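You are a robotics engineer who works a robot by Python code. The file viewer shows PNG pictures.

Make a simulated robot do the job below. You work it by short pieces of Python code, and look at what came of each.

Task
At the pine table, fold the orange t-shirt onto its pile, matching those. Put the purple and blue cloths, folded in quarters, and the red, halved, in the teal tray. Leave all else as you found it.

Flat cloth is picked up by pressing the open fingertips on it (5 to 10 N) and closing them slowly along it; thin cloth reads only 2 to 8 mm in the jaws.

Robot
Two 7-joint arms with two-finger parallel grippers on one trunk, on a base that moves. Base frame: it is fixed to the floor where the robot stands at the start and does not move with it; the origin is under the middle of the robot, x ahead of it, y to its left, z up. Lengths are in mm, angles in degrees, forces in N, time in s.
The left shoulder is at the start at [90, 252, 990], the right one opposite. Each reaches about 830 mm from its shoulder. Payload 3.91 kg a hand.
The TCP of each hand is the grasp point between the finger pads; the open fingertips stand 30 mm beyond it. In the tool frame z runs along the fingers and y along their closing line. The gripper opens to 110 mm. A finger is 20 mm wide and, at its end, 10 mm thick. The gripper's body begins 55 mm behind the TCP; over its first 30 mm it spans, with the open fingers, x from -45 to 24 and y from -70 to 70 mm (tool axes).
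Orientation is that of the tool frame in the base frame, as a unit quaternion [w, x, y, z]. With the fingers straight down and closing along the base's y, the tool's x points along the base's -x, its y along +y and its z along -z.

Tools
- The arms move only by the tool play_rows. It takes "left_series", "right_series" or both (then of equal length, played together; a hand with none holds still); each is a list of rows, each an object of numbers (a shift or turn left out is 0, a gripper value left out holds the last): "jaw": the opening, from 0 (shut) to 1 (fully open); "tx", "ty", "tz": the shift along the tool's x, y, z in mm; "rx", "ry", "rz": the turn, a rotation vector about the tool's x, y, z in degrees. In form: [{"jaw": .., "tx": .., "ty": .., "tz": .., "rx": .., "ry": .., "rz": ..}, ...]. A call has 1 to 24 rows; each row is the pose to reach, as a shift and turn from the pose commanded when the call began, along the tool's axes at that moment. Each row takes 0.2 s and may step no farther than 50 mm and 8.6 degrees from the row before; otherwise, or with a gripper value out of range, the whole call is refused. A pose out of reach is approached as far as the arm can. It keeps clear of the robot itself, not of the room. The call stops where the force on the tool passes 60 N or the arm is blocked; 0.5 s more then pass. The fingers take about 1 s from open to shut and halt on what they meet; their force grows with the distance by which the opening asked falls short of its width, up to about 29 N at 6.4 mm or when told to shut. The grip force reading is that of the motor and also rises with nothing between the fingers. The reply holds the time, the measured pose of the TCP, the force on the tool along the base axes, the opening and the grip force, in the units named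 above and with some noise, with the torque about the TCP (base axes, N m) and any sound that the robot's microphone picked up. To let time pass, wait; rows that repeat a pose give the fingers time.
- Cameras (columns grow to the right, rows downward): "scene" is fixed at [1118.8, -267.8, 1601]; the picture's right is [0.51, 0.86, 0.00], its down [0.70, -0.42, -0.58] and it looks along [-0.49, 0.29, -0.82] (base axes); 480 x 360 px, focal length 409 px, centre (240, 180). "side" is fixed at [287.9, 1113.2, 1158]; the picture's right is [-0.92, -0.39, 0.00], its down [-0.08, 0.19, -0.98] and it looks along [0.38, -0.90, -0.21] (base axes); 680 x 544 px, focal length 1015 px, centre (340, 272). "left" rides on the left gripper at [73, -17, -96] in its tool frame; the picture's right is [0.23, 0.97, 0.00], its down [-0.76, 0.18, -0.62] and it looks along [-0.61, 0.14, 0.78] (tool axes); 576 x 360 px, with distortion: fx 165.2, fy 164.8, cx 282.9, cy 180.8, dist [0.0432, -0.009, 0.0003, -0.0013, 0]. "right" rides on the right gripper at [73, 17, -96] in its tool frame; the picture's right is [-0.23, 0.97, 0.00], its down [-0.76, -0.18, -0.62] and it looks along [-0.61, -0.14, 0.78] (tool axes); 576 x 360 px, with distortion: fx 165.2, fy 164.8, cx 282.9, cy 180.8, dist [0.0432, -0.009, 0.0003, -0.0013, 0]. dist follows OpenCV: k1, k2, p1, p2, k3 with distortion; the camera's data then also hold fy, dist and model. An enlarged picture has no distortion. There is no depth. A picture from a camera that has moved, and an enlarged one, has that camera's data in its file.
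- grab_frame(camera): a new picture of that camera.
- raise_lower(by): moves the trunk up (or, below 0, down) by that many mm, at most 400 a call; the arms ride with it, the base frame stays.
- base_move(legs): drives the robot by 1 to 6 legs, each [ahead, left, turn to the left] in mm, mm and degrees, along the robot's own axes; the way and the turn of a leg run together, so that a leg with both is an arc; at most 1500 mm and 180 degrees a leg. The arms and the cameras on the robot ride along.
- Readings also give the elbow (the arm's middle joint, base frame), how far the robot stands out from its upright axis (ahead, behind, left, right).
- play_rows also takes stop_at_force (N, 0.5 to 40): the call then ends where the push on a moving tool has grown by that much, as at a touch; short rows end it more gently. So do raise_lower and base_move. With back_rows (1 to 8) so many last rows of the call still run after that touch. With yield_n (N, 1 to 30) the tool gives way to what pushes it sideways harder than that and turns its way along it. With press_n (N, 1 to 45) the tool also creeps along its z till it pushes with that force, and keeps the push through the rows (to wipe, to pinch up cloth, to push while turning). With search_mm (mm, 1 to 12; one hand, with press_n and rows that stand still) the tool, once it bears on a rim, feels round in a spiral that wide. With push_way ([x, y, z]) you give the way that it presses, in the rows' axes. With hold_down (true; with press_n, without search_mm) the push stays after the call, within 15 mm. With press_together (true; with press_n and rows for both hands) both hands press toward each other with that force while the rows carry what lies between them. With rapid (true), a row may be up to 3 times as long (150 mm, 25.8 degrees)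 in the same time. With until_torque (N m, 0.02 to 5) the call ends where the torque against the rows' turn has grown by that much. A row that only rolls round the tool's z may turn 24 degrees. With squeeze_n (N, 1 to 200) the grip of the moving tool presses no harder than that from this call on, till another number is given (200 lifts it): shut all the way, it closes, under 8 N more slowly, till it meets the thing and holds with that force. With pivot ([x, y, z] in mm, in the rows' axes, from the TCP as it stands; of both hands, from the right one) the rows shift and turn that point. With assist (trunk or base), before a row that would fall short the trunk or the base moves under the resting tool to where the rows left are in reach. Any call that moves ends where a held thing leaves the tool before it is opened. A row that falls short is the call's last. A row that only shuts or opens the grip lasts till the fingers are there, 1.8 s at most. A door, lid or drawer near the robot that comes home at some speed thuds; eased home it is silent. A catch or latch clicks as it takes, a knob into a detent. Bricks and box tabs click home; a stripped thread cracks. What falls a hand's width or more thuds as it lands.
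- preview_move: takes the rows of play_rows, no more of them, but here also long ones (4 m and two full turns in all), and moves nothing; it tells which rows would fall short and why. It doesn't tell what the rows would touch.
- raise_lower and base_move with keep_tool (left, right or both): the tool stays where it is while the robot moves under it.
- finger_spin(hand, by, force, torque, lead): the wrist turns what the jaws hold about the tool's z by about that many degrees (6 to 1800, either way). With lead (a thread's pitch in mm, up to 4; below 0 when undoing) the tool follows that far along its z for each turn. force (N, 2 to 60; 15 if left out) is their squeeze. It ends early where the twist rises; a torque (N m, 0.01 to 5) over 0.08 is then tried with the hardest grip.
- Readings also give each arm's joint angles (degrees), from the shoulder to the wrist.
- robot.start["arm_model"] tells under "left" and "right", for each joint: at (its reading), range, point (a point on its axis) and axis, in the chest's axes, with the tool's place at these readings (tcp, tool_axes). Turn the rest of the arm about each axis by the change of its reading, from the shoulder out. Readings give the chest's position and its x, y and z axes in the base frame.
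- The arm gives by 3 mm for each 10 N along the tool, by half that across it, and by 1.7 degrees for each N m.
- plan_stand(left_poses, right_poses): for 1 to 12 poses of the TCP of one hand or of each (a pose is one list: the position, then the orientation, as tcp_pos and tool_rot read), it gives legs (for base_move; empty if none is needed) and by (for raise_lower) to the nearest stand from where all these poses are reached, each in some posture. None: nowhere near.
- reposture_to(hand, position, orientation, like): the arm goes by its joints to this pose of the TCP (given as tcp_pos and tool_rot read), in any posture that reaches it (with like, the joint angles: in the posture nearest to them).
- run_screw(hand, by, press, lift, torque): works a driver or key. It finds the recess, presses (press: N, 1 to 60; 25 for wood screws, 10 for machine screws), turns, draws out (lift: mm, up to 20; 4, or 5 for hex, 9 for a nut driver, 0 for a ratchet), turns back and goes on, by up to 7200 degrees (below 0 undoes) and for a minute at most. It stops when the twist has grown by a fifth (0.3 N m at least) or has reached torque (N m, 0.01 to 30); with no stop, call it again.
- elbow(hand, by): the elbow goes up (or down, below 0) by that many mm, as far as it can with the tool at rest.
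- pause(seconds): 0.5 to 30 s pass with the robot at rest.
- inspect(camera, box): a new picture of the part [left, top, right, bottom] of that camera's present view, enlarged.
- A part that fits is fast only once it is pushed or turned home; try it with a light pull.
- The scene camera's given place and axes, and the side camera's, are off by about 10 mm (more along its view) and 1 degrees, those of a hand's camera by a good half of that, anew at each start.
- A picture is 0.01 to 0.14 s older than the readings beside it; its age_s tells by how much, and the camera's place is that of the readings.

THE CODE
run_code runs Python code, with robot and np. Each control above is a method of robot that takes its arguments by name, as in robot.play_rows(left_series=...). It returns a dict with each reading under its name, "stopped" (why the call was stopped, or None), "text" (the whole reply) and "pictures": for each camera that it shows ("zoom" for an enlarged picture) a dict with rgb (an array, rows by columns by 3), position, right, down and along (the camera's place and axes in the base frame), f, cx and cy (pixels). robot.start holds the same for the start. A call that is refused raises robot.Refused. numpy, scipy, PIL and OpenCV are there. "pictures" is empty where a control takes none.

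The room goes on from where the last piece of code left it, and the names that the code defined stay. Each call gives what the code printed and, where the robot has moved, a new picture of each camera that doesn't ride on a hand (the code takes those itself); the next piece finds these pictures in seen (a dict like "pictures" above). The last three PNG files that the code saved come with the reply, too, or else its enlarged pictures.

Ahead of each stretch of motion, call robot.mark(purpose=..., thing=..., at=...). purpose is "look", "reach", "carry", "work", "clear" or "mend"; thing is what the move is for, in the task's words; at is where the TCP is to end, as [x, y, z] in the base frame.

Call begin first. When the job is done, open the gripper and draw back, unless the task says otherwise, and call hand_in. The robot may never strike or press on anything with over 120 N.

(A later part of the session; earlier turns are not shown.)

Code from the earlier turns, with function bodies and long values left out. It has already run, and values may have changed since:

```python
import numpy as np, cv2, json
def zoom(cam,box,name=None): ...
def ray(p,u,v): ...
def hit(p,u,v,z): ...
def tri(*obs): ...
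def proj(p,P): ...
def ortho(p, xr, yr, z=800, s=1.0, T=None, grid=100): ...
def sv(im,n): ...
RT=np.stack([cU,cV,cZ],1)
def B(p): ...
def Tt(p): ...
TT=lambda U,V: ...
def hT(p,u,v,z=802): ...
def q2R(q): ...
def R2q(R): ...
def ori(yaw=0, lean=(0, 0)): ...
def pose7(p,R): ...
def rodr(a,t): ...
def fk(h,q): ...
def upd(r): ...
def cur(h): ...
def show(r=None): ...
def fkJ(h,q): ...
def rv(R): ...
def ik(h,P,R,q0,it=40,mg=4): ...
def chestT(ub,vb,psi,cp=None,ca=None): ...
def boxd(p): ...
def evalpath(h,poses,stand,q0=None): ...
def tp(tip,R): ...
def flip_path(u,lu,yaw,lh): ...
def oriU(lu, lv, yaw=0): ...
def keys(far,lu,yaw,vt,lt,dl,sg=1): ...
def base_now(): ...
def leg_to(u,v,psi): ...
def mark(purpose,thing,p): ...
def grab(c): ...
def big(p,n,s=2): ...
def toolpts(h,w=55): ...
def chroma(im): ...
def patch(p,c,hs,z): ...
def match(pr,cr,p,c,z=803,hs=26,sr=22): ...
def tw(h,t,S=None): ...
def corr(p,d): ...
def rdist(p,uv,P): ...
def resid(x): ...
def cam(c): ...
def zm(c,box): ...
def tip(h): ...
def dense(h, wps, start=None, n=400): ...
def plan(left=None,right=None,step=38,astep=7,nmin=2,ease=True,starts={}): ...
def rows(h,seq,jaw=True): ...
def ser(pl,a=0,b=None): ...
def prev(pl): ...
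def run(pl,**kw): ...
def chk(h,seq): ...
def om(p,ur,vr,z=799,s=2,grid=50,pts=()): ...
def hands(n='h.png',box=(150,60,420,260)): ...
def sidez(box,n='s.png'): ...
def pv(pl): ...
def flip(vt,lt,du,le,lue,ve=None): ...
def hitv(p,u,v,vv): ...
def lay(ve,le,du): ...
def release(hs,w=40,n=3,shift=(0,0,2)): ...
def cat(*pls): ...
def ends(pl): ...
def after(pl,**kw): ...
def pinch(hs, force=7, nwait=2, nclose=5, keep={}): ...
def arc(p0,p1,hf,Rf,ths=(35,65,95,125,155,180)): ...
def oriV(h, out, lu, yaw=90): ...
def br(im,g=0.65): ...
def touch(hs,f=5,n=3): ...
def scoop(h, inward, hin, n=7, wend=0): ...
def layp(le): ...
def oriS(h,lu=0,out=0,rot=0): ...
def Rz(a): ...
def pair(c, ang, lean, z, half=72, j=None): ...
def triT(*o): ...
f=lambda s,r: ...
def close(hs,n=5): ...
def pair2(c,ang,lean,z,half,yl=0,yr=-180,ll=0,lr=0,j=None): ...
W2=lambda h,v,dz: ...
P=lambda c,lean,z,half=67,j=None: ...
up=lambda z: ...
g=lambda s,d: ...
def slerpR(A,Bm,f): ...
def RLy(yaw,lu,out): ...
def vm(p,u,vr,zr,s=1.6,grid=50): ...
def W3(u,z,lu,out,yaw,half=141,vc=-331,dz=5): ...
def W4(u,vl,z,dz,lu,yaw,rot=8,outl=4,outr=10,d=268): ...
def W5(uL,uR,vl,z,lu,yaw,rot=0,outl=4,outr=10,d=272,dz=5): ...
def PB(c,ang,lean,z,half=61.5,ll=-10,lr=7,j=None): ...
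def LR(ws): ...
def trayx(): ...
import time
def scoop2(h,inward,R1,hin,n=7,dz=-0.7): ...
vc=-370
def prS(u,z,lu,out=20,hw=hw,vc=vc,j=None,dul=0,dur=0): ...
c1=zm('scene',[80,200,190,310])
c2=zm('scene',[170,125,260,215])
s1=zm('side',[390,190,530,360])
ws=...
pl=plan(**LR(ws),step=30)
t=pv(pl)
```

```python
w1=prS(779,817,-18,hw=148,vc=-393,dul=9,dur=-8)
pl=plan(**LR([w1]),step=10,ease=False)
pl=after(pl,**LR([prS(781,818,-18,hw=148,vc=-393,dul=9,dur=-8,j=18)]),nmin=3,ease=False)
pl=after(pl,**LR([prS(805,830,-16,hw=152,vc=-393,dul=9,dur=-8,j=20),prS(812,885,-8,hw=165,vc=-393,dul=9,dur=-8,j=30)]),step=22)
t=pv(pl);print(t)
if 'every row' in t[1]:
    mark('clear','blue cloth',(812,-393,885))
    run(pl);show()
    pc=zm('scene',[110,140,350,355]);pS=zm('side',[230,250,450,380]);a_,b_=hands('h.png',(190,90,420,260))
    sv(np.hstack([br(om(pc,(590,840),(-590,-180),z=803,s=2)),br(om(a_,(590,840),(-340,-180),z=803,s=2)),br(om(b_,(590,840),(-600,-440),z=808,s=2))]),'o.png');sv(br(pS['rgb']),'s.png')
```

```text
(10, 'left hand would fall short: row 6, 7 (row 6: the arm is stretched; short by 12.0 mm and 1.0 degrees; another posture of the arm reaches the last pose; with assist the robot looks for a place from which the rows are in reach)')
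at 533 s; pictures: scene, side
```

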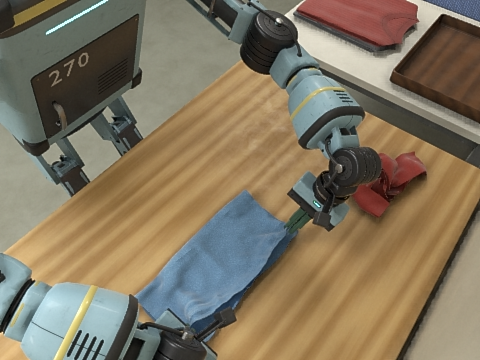

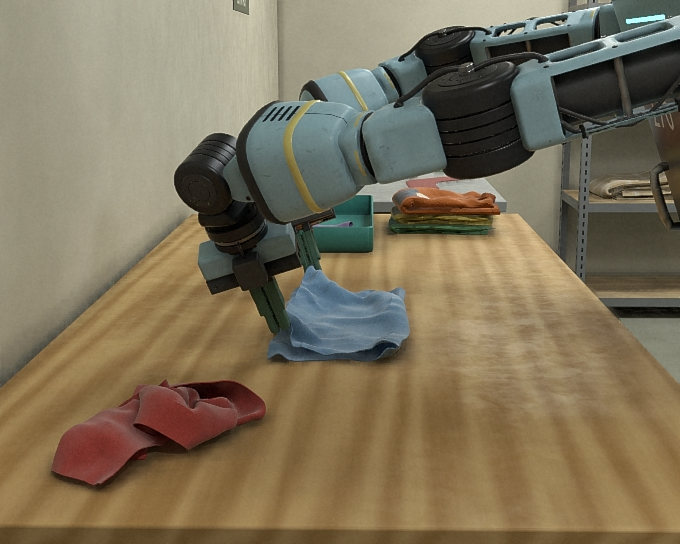

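```python
w1=prS(779,817,-14,hw=148,vc=-393,dul=9,dur=-8)
pl=plan(**LR([w1]),step=10,ease=False)
pl=after(pl,**LR([prS(781,818,-13,hw=148,vc=-393,dul=9,dur=-8,j=18)]),nmin=3,ease=False)
pl=after(pl,**LR([prS(803,828,-8,hw=152,vc=-393,dul=9,dur=-8,j=20),prS(808,885,0,hw=165,vc=-393,dul=9,dur=-8,j=30)]),step=22)
t=pv(pl);print(t)
if 'every row' in t[1]:
    mark('clear','blue cloth',(808,-393,885))
    run(pl);show()
    pc=zm('scene',[110,140,350,355]);pS=zm('side',[230,250,450,380]);a_,b_=hands('h.png',(190,90,420,260))
    sv(np.hstack([br(om(pc,(590,840),(-590,-180),z=803,s=2)),br(om(a_,(590,840),(-340,-180),z=803,s=2)),br(om(b_,(590,840),(-600,-440),z=808,s=2))]),'o.png');sv(br(pS['rgb']),'s.png')
```

```text
(10, 'every row is in reach')
left tcp [ 816.8 -217.6  912.7] tip [ 816.7 -227.8  884.5] z [-0.   -0.34 -0.94] y [-1.  0.  0.] F [ 0.  -1.1  0.6] w 28.8 g 0.0 q [96.2, 17.1, -81.8, 57.9, -87.6, 74.1, -53.3]
right tcp [ 800.5 -569.2  918. ] tip [ 800.5 -559.   889.8] z [ 0.    0.34 -0.94] y [1. 0. 0.] F [-0.7 -0.3  0.9] w 30.0 g 0.2 q [112.5, 39.6, -112.8, 69.1, -60.7, 62.5, -69.8]
base [ 203. -306.] hd 0.7 t 535.3 chest [ 231. -306. 1202.]
at 535 s; pictures: scene, side, h.png, o.png, s.png
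```

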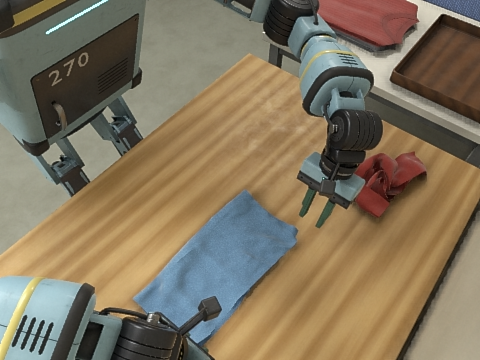

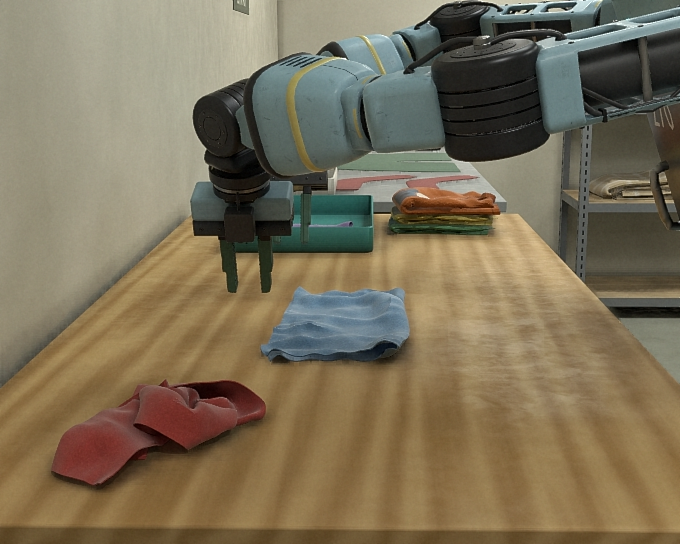

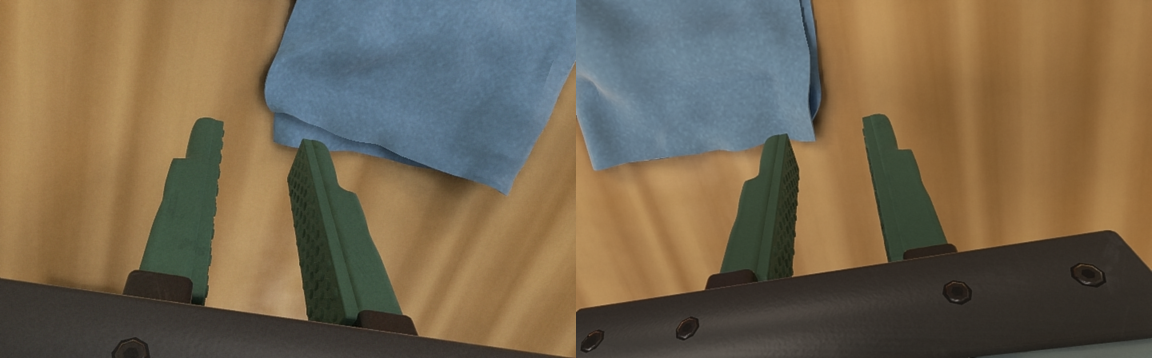

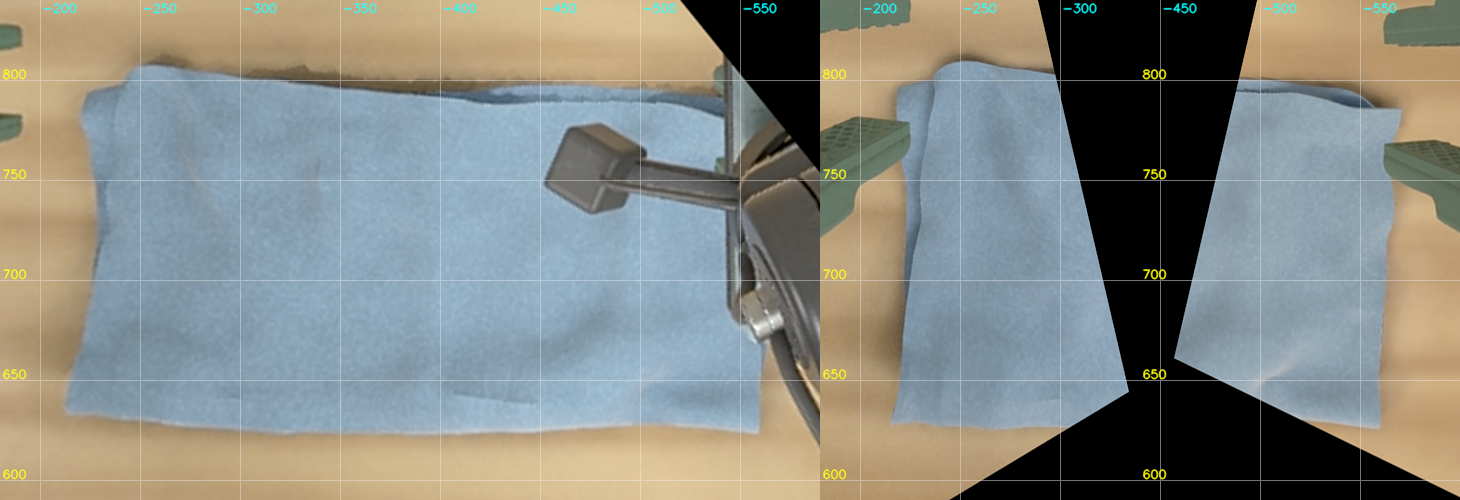

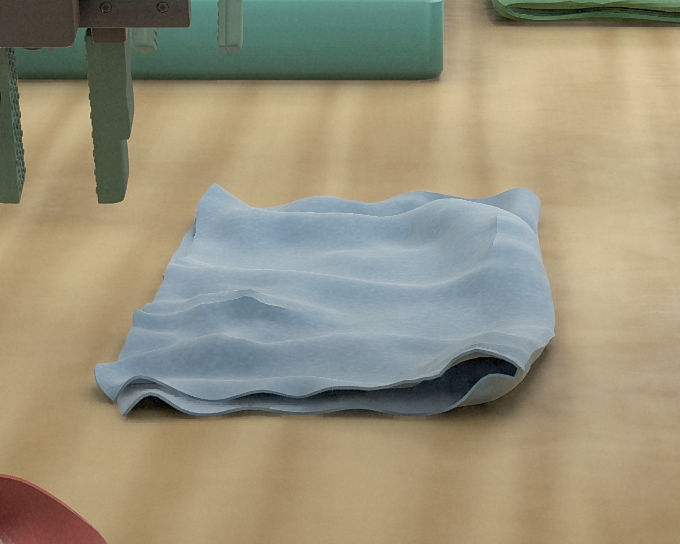

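```python
def oL(lu,lv): return ori(0,(lu,lv))
def oR(lu,lv): return ori(-180,(lu,lv))
print(oL(0,-5)[:,2].round(2),oL(0,-5)[:,1].round(2),oR(25,-5)[:,2].round(2),oR(25,-5)[:,0].round(2))
for ll,lr in((0,30),(-8,25),(-12,22),(-15,20)):
    pl=plan(left=[((790,-229,850),oL(0,-5),50),((782,-231,800),oL(0,-5),50),((782,-254,802),oL(ll,-5),0)],right=[((680,-380,930),ori(-140,(15,8)),46),((640,-235,860),oR(lr,-5),46),((652,-230,808),oR(lr,-5),46)])
    print(ll,lr,pv(pl))
```

```text
[ 0.   -0.09 -1.  ] [ 0.    1.   -0.09] [ 0.42 -0.08 -0.9 ] [0.91 0.02 0.42]
0 30 (22, 'every row is in reach')
-8 25 (22, 'every row is in reach')
-12 22 (22, 'every row is in reach')
-15 20 (22, 'every row is in reach')
at 535 s; pictures: scene, side
```

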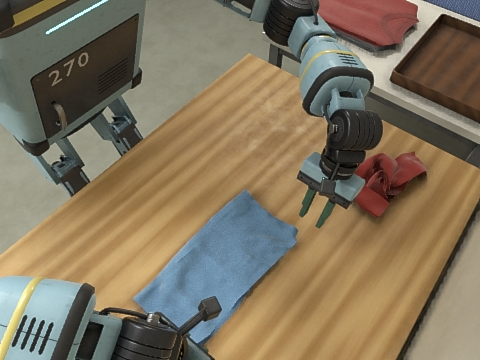

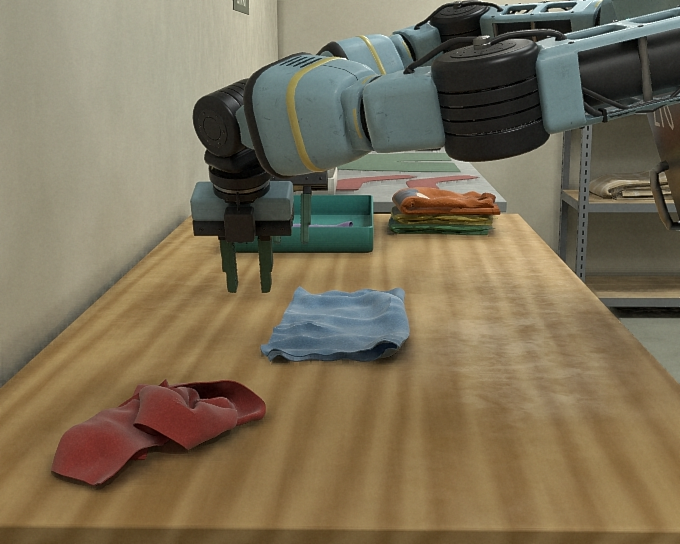

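```python
pl=plan(left=[((797,-229,870),ori(40,(0,-11)),42),((782,-231,832),oL(0,-5),50)],right=[((700,-420,915),ori(-135,(12,8)),40),((625,-240,868),oR(25,-5),46)],step=36,astep=8)
t=pv(pl);print(t)
if 'every row' in t[1]:
    mark('reach','blue cloth',(782,-231,800))
    run(pl);show()
    a_,b_=hands('h.png',(190,90,400,230));pS=zm('side',[230,270,450,390])
    sv(np.hstack([br(om(a_,(700,840),(-300,-170),z=803,s=4,grid=20,pts=[(782,-206),(782,-256)])),br(om(b_,(590,730),(-300,-170),z=816,s=4,grid=20))]),'o.png');sv(br(pS['rgb']),'s.png')
```

```text
(14, 'every row is in reach')
left tcp [ 782.5 -228.3  862. ] tip [ 782.6 -230.9  832.1] z [ 0.   -0.09 -1.  ] y [-0.    1.   -0.09] F [ 0.3 -1.3  0.5] w 49.8 g 0.0 q [95.9, 13.7, -91.6, 63.3, -97.3, 75.4, -130.6]
right tcp [ 611.9 -237.3  897.3] tip [ 624.5 -239.6  870.2] z [ 0.42 -0.08 -0.9 ] y [-0.02 -1.    0.08] F [-1.  -0.3 -0.1] w 46.0 g 0.0 q [117.3, -7.0, -118.3, 100.7, -111.5, 73.5, 115.7]
base [ 203. -306.] hd 0.7 t 538.5 chest [ 230. -306. 1202.]
at 538 s; pictures: scene, side, h.png, o.png, s.png
```

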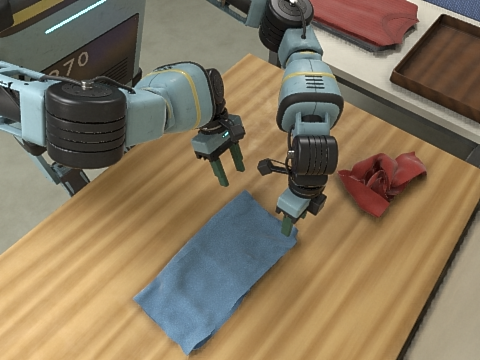

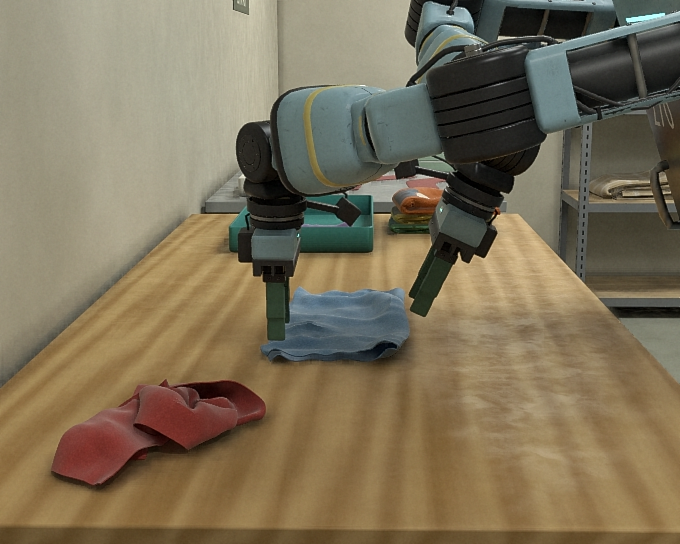

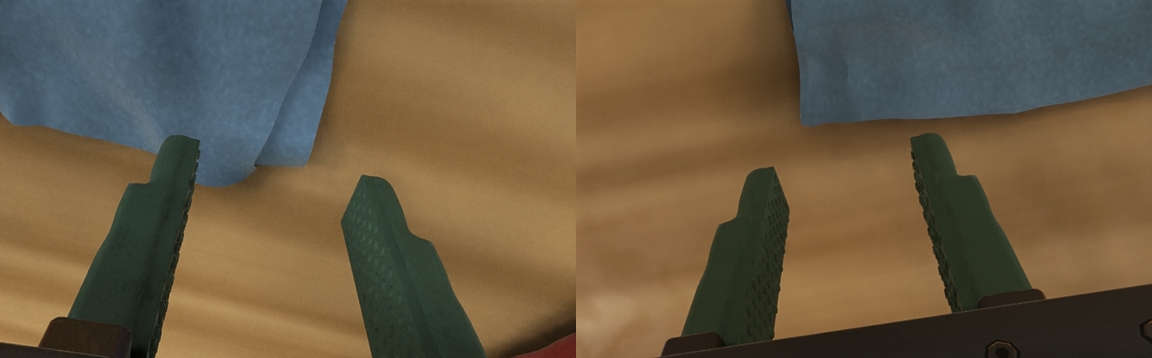

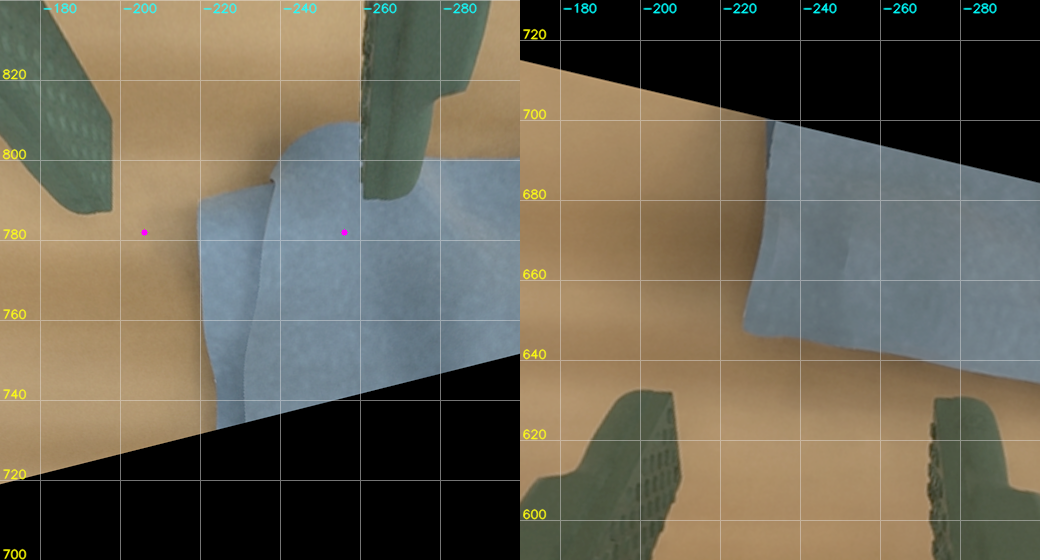

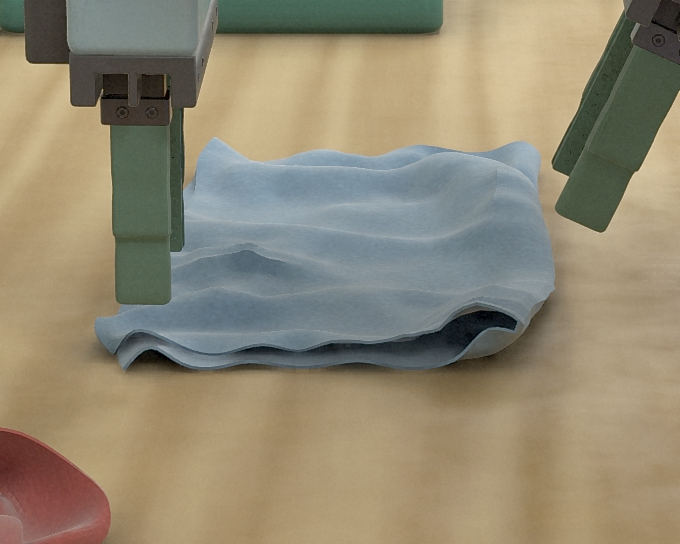

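```python
pl=plan(left=[((779,-231,805),oL(0,-5),50)],step=15,ease=False)
run(pl)
r=pinch(['left'],6,nwait=3,nclose=8,keep={'left':(0,-1,0)})
a_=zm('left',[230,110,350,200]);pS=zm('side',[235,290,335,375]);b_=zm('right',[200,0,400,150])
sv(br(a_['rgb']),'l.png');sv(br(pS['rgb']),'s.png');sv(br(b_['rgb']),'r.png')
```

```text
left tcp [ 778.6 -251.3  828.1] tip [ 778.4 -254.1  798.2] z [-0.01 -0.09 -1.  ] y [-0.    1.   -0.09] F [0.1 0.3 5.2] w 4.4 g 8.6 q [92.9, 8.8, -92.4, 57.0, -98.1, 72.9, -131.7]
right tcp [ 611.6 -236.9  897.3] tip [ 624.3 -239.3  870.2] z [ 0.42 -0.08 -0.9 ] y [-0.02 -1.    0.08] F [-0.7  0.1  0. ] w 46.0 g 0.0 q [117.2, -7.1, -118.3, 100.7, -111.5, 73.6, 115.7]
base [ 203. -306.] hd 0.7 t 542.1 chest [ 230. -306. 1202.]
at 542 s; pictures: scene, side, l.png, s.png, r.png
```

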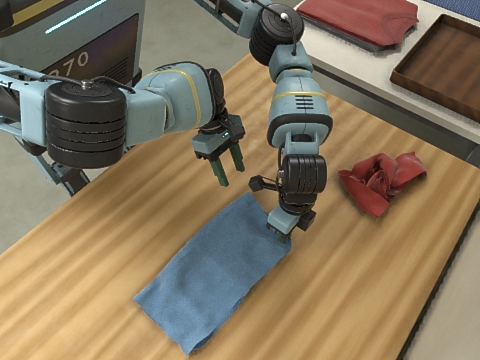

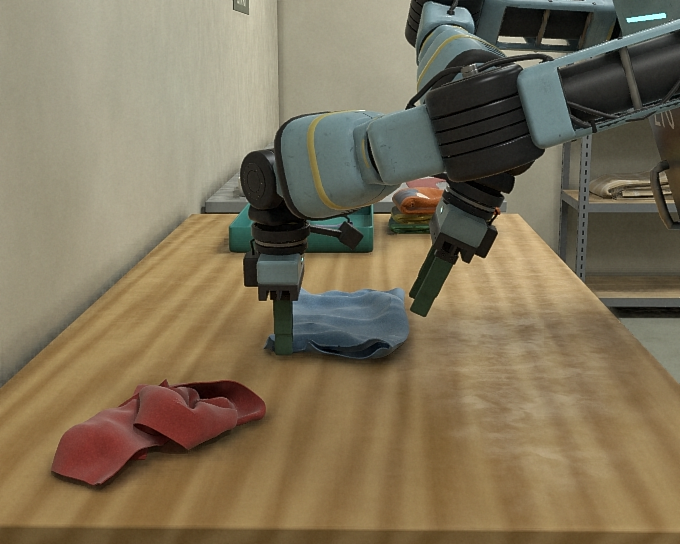

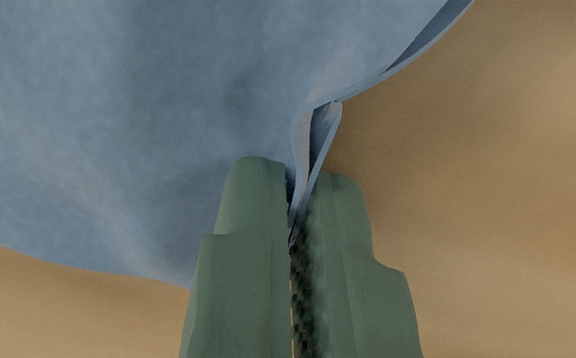

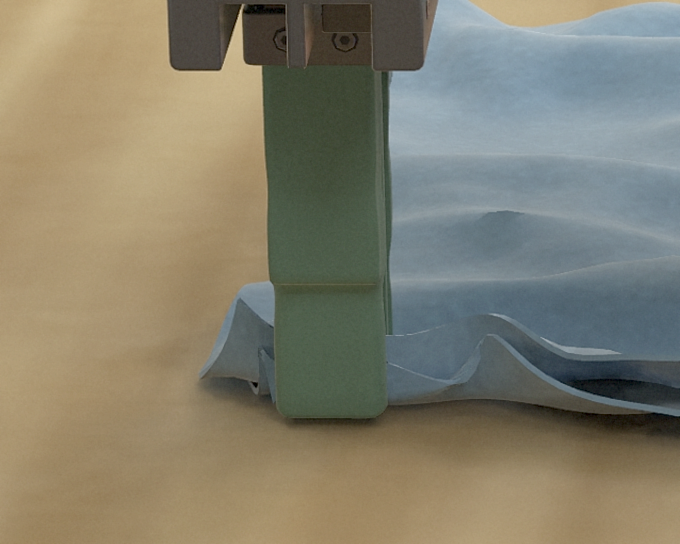

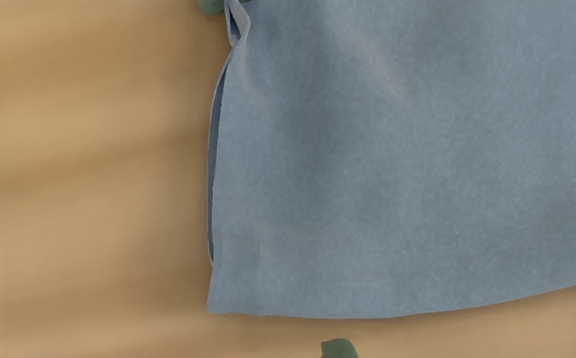

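```python
cq=hT(b_,209,311,819);print(cq,hT(b_,390,318,812),hT(b_,209,160,805))
close(['left'],3)
tl=tip('left')
ur=float(cq[0])+19;vr=float(cq[1])-9
pl=plan(left=[((tl[0],tl[1],806),oL(-14,-5),0)],right=[((ur-12,vr+2,845),oR(22,-5),46),((ur,vr,816),oR(20,-5),46)],step=20,astep=5)
t=pv(pl);print(t)
if 'every row' in t[1]:
    mark('reach','blue cloth',(ur,vr,805))
    run(pl);show()
    a_,b_=hands('h.png',(210,90,380,220));pS=zm('side',[240,270,440,385]);sv(br(pS['rgb']),'s.png')
```

```text
[ 656. -225.  819.] [ 634. -309.  812.] [ 723. -240.  805.]
{'left': (4.4, 8.9)}
(6, 'every row is in reach')
left tcp [ 786.  -252.3  833.5] tip [ 778.9 -254.9  804.5] z [-0.24 -0.09 -0.97] y [-0.01  1.   -0.09] F [-0.2 -0.9  0.6] w 3.2 g 5.7 q [93.0, -6.1, -88.8, 23.3, -88.5, 85.4, -152.0]
right tcp [ 665.6 -231.8  843.3] tip [ 675.8 -234.5  815.2] z [ 0.34 -0.09 -0.94] y [-0.01 -1.    0.09] F [-0.6 -0.3  0.3] w 46.0 g 0.0 q [109.2, -7.9, -120.4, 83.1, -108.7, 67.2, 100.9]
base [ 203. -306.] hd 0.7 t 544.8 chest [ 230. -306. 1202.]
at 545 s; pictures: scene, side, h.png, s.png
```

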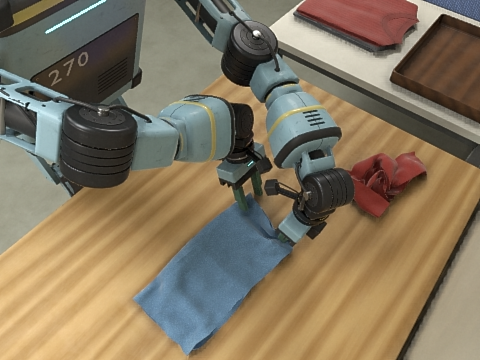

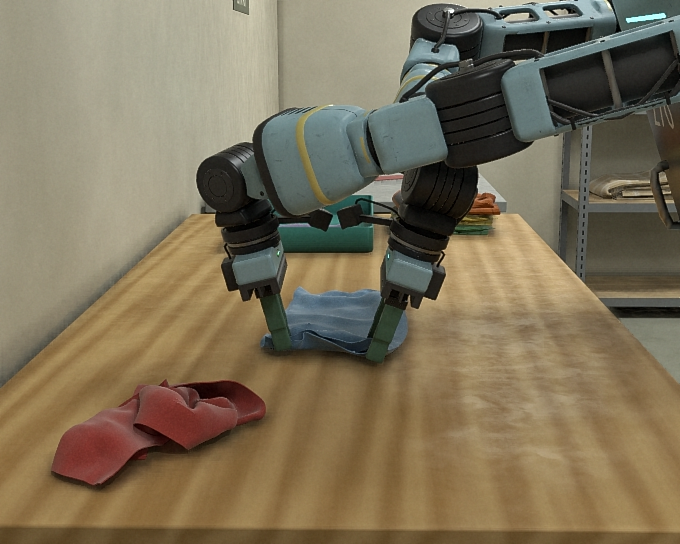

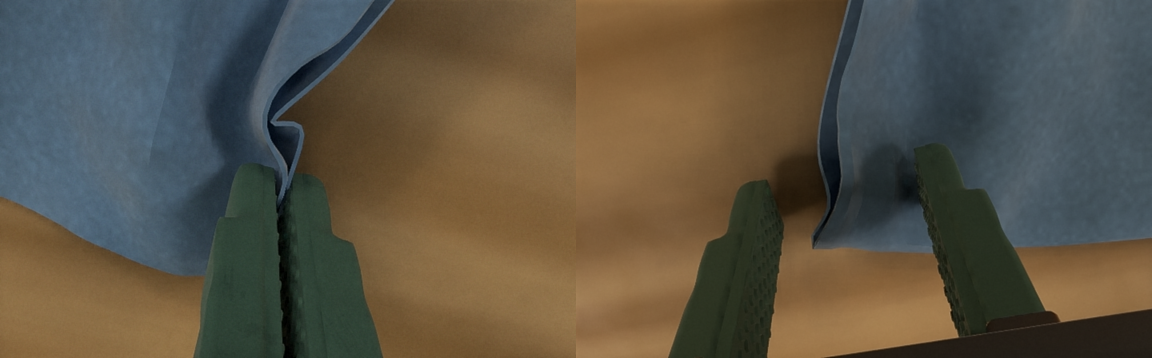

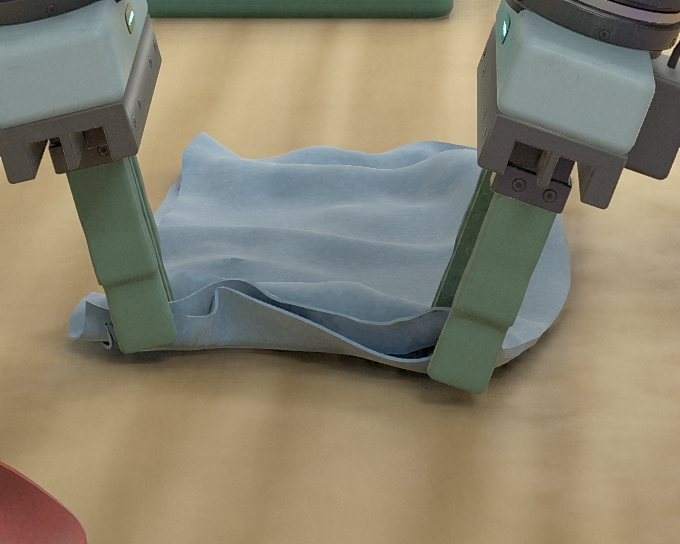

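```python
pl=plan(right=[((667,-234,810),oR(20,-5),46)],step=10,ease=False)
run(pl)
r=pinch(['right'],6,nwait=3,nclose=8,keep={'right':(0,-1,0)})
print(r['text'])
a_,b_=hands('h.png',(210,90,380,220));pS=zm('side',[240,270,440,385]);sv(br(pS['rgb']),'s.png')
```

```text
left tcp [ 785.4 -251.8  833.4] tip [ 778.2 -254.3  804.4] z [-0.24 -0.09 -0.97] y [-0.01  1.   -0.09] F [-0.  -1.2  0.4] w 3.2 g 5.2 q [93.0, -5.8, -88.8, 23.8, -88.6, 85.4, -151.8]
right tcp [ 658.7 -251.6  836.8] tip [ 668.9 -254.   808.7] z [ 0.34 -0.08 -0.94] y [-0.02 -1.    0.08] F [-1.5  0.7  5.2] w 3.6 g 5.6 q [109.2, -4.8, -121.3, 87.7, -111.0, 66.5, 103.4]
base [ 203. -306.] hd 0.7 t 548.5 chest [ 230. -306. 1202.]
time_s: 548.5
left_tcp_pos: [823.7, 42.1, 833.4]
left_tool_rot: [-0.111, -0.179, 0.975, -0.064]
left_ft_force: [0.4, -1.1, 0.4]
left_mean force: [0.44, -1.03, 0.44]
left_ft_torque: [0.13, 0.06, -0.04]
left_grip_width: 3.2
left_finger_force: 5.2
left_joint angles: [93.0, -5.8, -88.8, 23.8, -88.6, 85.4, -151.8]
left_elbow: [564.1, 92.0, 1099.2]
right_tcp_pos: [705.1, -2.5, 836.8]
right_tool_rot: [0.01, 0.968, 0.176, 0.177]
right_ft_force: [-1.6, 0.1, 5.2]
right_mean force: [-1.0, 0.5, 5.19]
right_ft_torque: [0.07, -0.02, 0.02]
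right_grip_width: 3.6
right_finger_force: 5.6
right_joint angles: [109.2, -4.8, -121.3, 87.7, -111.0, 66.5, 103.4]
right_elbow: [720.1, -263.0, 1173.7]
right joints allow a turn about the tool's z of: [100.0, -210.0]
trunk travel left (down, up): [-452.0, 63.0]
robot x, y, heading: [297.6, -214.4, 21.4]
stands out: [690.0, 280.0, 310.0, 310.0]
chest position: [323.1, -205.1, 1202.2]
chest axes: [[0.8737, 0.3427, -0.3453], [-0.3652, 0.9309, -0.0001], [0.3214, 0.1262, 0.9385]]
stops so far: 1
at 548 s; pictures: scene, side, h.png, s.png
```

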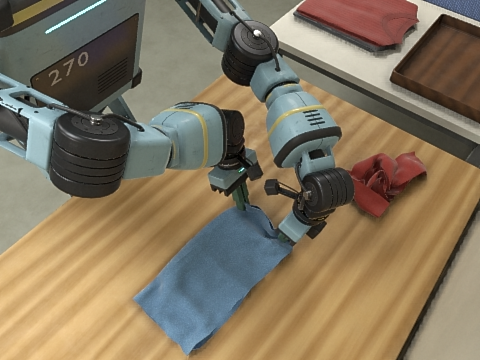

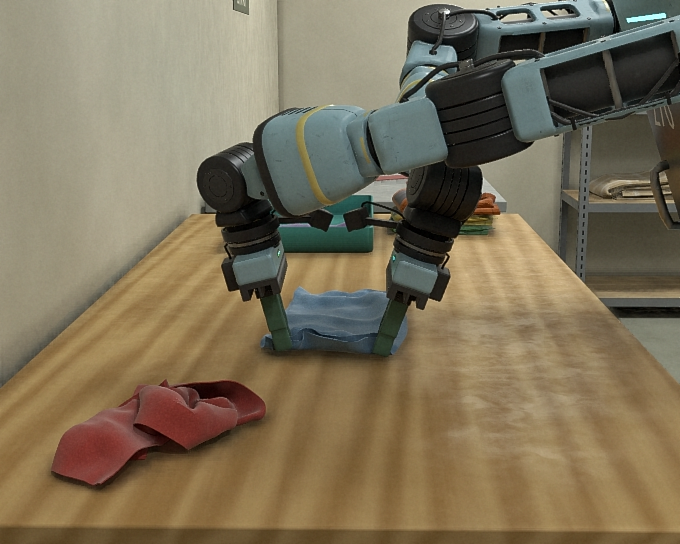

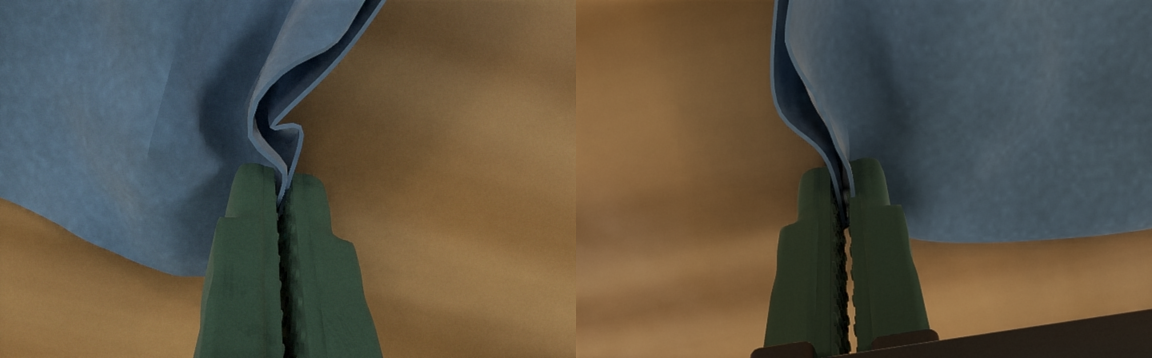

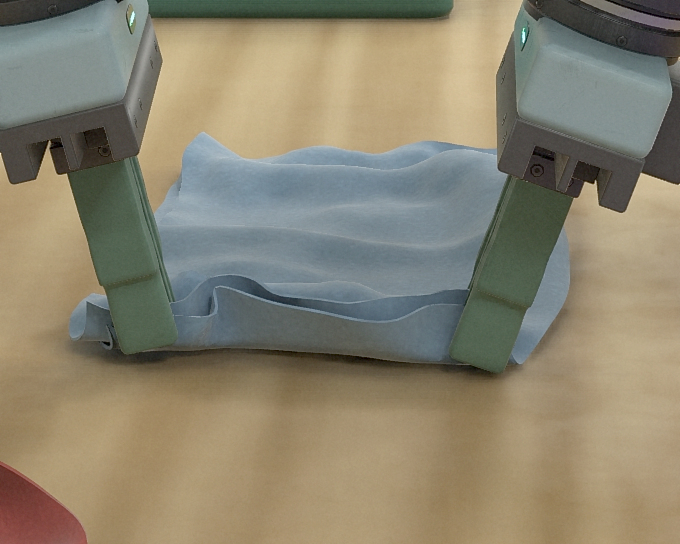

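```python
tl=tip('left');tr=tip('right')
pl=plan(left=[((tl[0]+2,tl[1],812),oL(-15,-5),0)],right=[((tr[0]-3,tr[1],817),oR(19,-5),0)],nmin=3,ease=False)
S=ser(pl)
for h in S:
    for r_ in S[h]: r_['jaw']=0
r=upd(robot.play_rows(**S,squeeze_n=200));show(r)
```

```text
left tcp [ 788.6 -251.7  840.6] tip [ 780.9 -254.4  811.7] z [-0.26 -0.09 -0.96] y [-0.02  1.   -0.09] F [ 0.1 -1.   0.2] w 3.2 g 5.7 q [94.0, -9.1, -90.1, 16.4, -85.9, 86.8, -155.8]
right tcp [ 655.8 -252.6  842.6] tip [ 665.7 -255.3  814.4] z [ 0.33 -0.09 -0.94] y [-0.02 -1.    0.09] F [-0.4 -0.6 -0.1] w 3.2 g 3.6 q [110.0, -4.6, -120.7, 88.6, -110.1, 67.5, 103.2]
base [ 203. -306.] hd 0.7 t 549.6 chest [ 230. -306. 1202.]
at 550 s; pictures: scene, side
```

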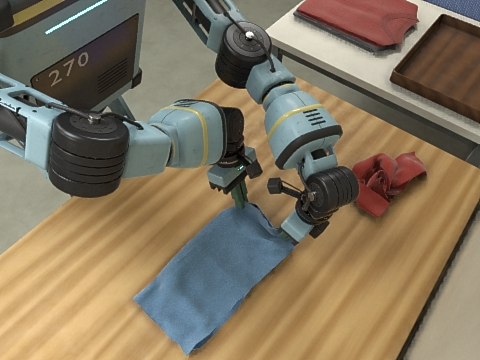

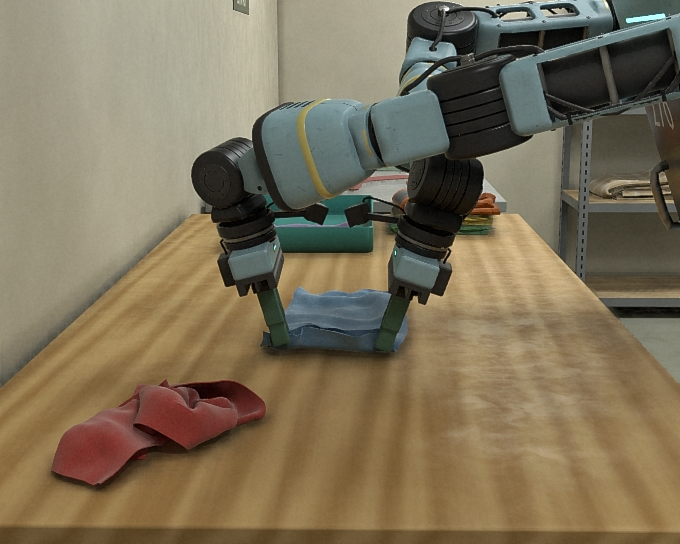

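```python
r=upd(robot.play_rows(left_series=[{'jaw':0}]*3,right_series=[{'jaw':0}]*3,squeeze_n=25));show(r)
a_,b_=hands('h.png',(210,90,380,220))
```

```text
left tcp [ 788.7 -251.8  840.8] tip [ 781.  -254.6  811.9] z [-0.26 -0.09 -0.96] y [-0.02  1.   -0.09] F [ 0.1 -1.   0. ] w 2.8 g 29.1 q [94.1, -9.2, -90.1, 16.4, -86.0, 86.8, -155.8]
right tcp [ 655.8 -252.6  842.8] tip [ 665.7 -255.3  814.6] z [ 0.33 -0.09 -0.94] y [-0.02 -1.    0.09] F [-0.4 -0.5 -0.1] w 2.8 g 28.8 q [110.0, -4.6, -120.7, 88.7, -110.1, 67.5, 103.2]
base [ 203. -306.] hd 0.7 t 550.2 chest [ 230. -306. 1202.]
at 550 s; pictures: scene, side, h.png
```

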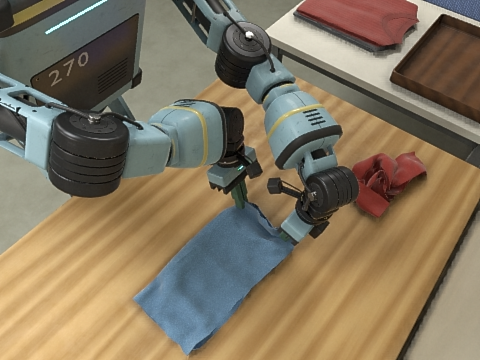

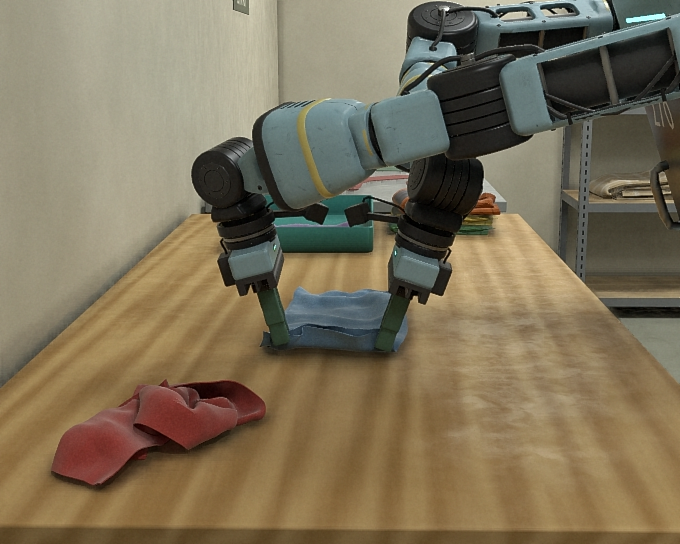

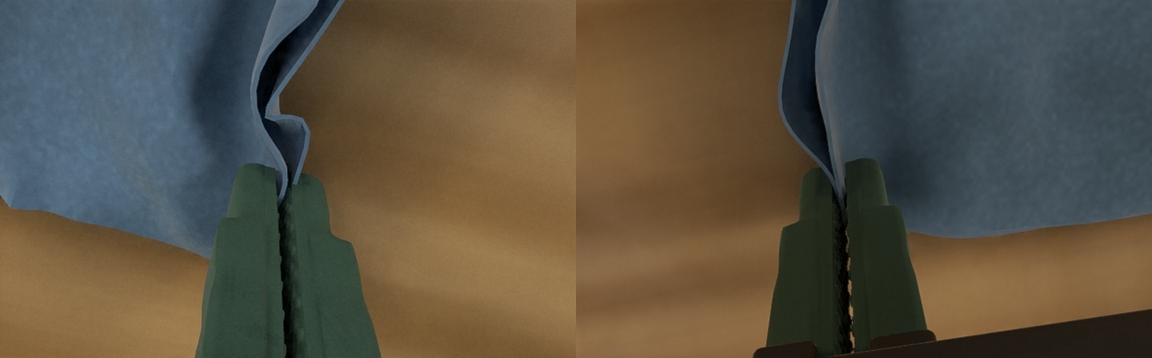

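```python
ws=[pair2((718,-268),0,-3,880,59,ll=-15,lr=20),pair2((700,-345),8,0,1030,61,ll=-16,lr=20),pair2((678,-425),40,0,1150,62,ll=-18,lr=20),pair2((655,-474),90,0,1200,62,ll=-20,lr=20)]
p2=plan(**LR(ws),step=34,astep=7);t=pv(p2);print(t)
print([round(float(x[0][2])) for x in p2['left']])
if 'every row' in t[1]:
    mark('carry','blue cloth',(655,-474,1200))
    run({h:s[:5] for h,s in p2.items()});show()
    a_,b_=hands('h.png',(210,90,380,220));pS=zm('side',[250,170,450,370]);sv(br(pS['rgb']),'s.png')
```

```text
(21, 'every row is in reach')
[856, 887, 919, 949, 978, 1005, 1033, 1060, 1085, 1110, 1134, 1156, 1176, 1187, 1195, 1204, 1211, 1218, 1223, 1227, 1228]
left tcp [ 778.  -296.5  977.9] tip [ 770.1 -297.5  949. ] z [-0.26 -0.04 -0.96] y [-0.06  1.   -0.02] F [ 0.  -1.1  0.5] w 2.8 g 29.2 q [106.4, -5.9, -87.5, 35.2, -83.1, 98.6, -135.5]
right tcp [ 639.3 -299.9  982.6] tip [ 649.5 -299.9  954.4] z [ 0.34 -0.   -0.94] y [ 0.06 -1.    0.02] F [-0.2 -0.5 -0.4] w 2.8 g 29.5 q [126.0, 10.8, -111.2, 110.9, -102.4, 71.4, 99.8]
base [ 203. -306.] hd 0.7 t 551.8 chest [ 231. -305. 1201.]
at 552 s; pictures: scene, side, h.png, s.png
```

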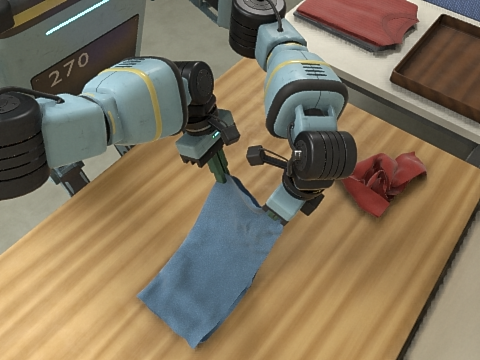

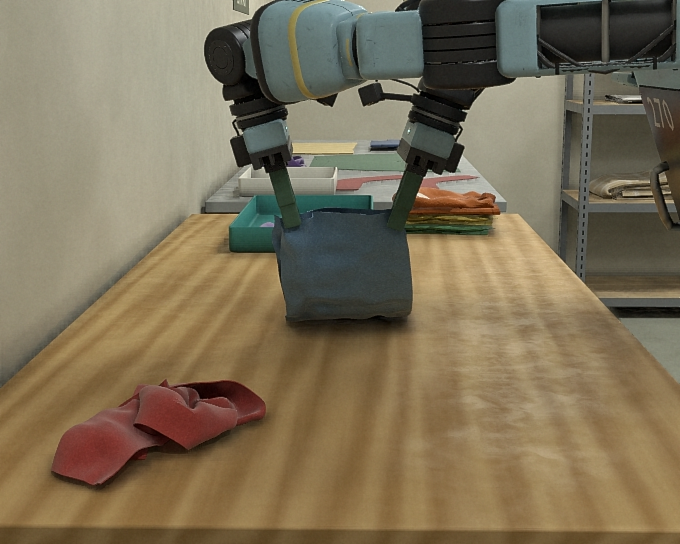

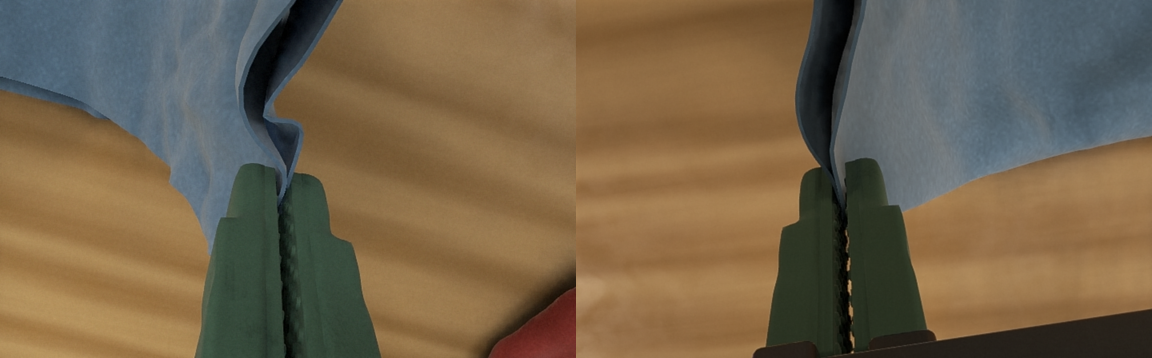

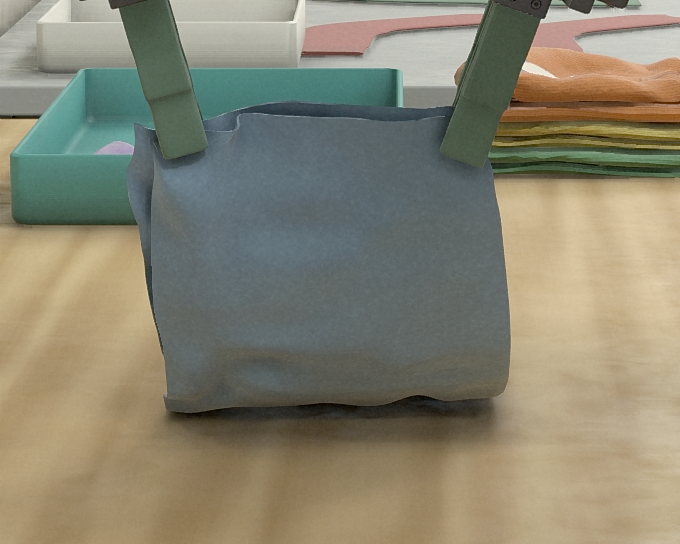

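```python
run({h:s[5:] for h,s in p2.items()});show()
def prT(u,v,z,lu,j=None,out=20,half=62,dul=0,dur=0): return ((u+dul,v+half,z),oriS('left',lu,out),j),((u+dur,v-half,z+5),oriS('right',lu,out),j)
du,dv=87,-754
for uend in(920,945):
  for vv in(-1226,):
    ws=[prT(700-du,vv-dv,1130,8),prT(790-du,vv-dv,1060,16),prT(uend-du,vv-dv,975,25),prT(830-du,vv-dv,950,5),prT(760-du,vv-dv,880,10),prT(730-du,vv-dv,825,15)]
    print(uend,pv(plan(**LR(ws))))
pS=zm('side',[320,0,480,300]);sv(br(pS['rgb']),'s.png')
```

```text
left tcp [ 656.  -401.5 1227.6] tip [ 655.7 -411.9 1199.5] z [-0.01 -0.35 -0.94] y [-1.    0.    0.01] F [ 0.1 -1.   0.4] w 2.8 g 28.1 q [126.6, 2.7, -73.8, 76.0, -72.6, 90.2, -12.0]
right tcp [ 656.6 -547.1 1232.6] tip [ 656.5 -536.8 1204.4] z [-0.    0.34 -0.94] y [ 1.    0.01 -0.  ] F [-0.5 -0.7  1. ] w 2.8 g 28.7 q [137.1, 54.4, -87.9, 98.8, -56.8, 95.2, -38.2]
base [ 203. -306.] hd 0.7 t 555.7 chest [ 231. -306. 1201.]
920 (18, 'every row is in reach')
945 (19, 'every row is in reach')
at 556 s; pictures: scene, side, s.png
```

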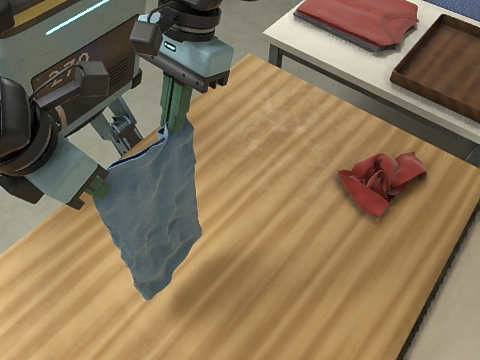

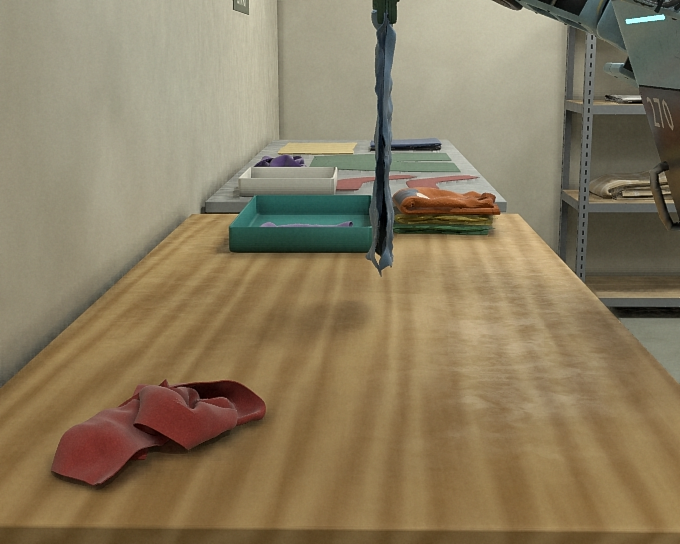

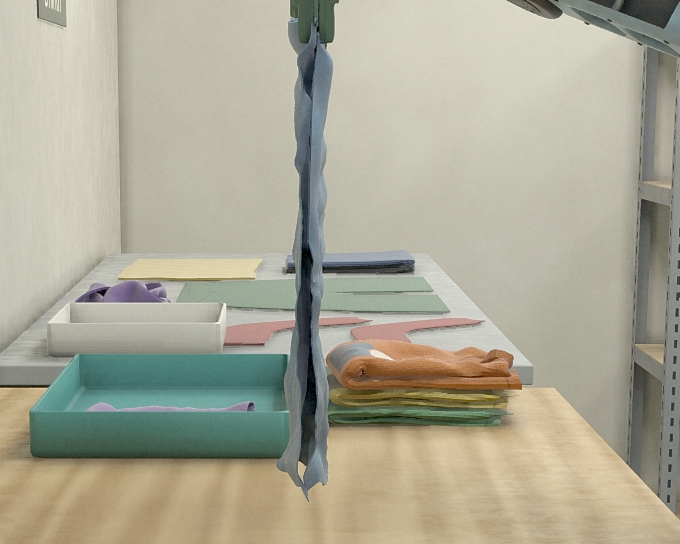

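```python
def atv(p,x,y,v_):
    o,d=ray(p,x,y);o=Tt(o);d=RT.T@d;return (o+(v_-o[1])/d[1]*d).round()
print(atv(pS,308,502,-385),atv(pS,325,484,-390),atv(pS,277,468,-400))
pc=cam('scene');print(triT((pc,190,248),(pS,308,502)))
sv(br(vm(zm('scene',[80,110,230,310]),657,(-600,-350),(840,1260),s=2)),'v.png')
mark('carry','blue cloth',(741,-1230,1200))
r=upd(robot.base_move(legs=[leg_to(288,-1060,0)]));show(r)
time.sleep(1)
pL=cam('left');pR=cam('right');sv(np.vstack([pL['rgb'],pR['rgb']]),'h.png');pS=zm('side',[220,20,420,260]);sv(br(pS['rgb']),'s.png')
```

```text
[ 657. -385.  863.] [ 644. -390.  876.] [ 680. -400.  886.]
(array([ 658., -422.,  854.]), [0.9, 0.9])
STOPPED: stopped in leg 1: the robot was blocked (the scanner: something stands in the base's way); the commanded pose is now the measured one
left tcp [  738.3 -1160.9  1228.1] tip [  737.9 -1171.3  1199.9] z [-0.01 -0.34 -0.94] y [-1.    0.01  0.01] F [-0.1 -1.   0.3] w 2.8 g 29.4 q [126.7, 2.7, -73.8, 75.9, -72.6, 90.3, -12.2]
right tcp [  737.8 -1305.9  1232.9] tip [  737.8 -1295.6  1204.7] z [ 0.    0.34 -0.94] y [ 1.   -0.01 -0.  ] F [-0.6 -0.6  1. ] w 2.8 g 29.5 q [137.1, 54.4, -87.9, 98.9, -56.8, 95.1, -38.0]
base [  287. -1064.] hd 0.2 t 567.8 chest [  314. -1061.  1201.]
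at 568 s; pictures: scene, side, v.png, h.png, s.png
```

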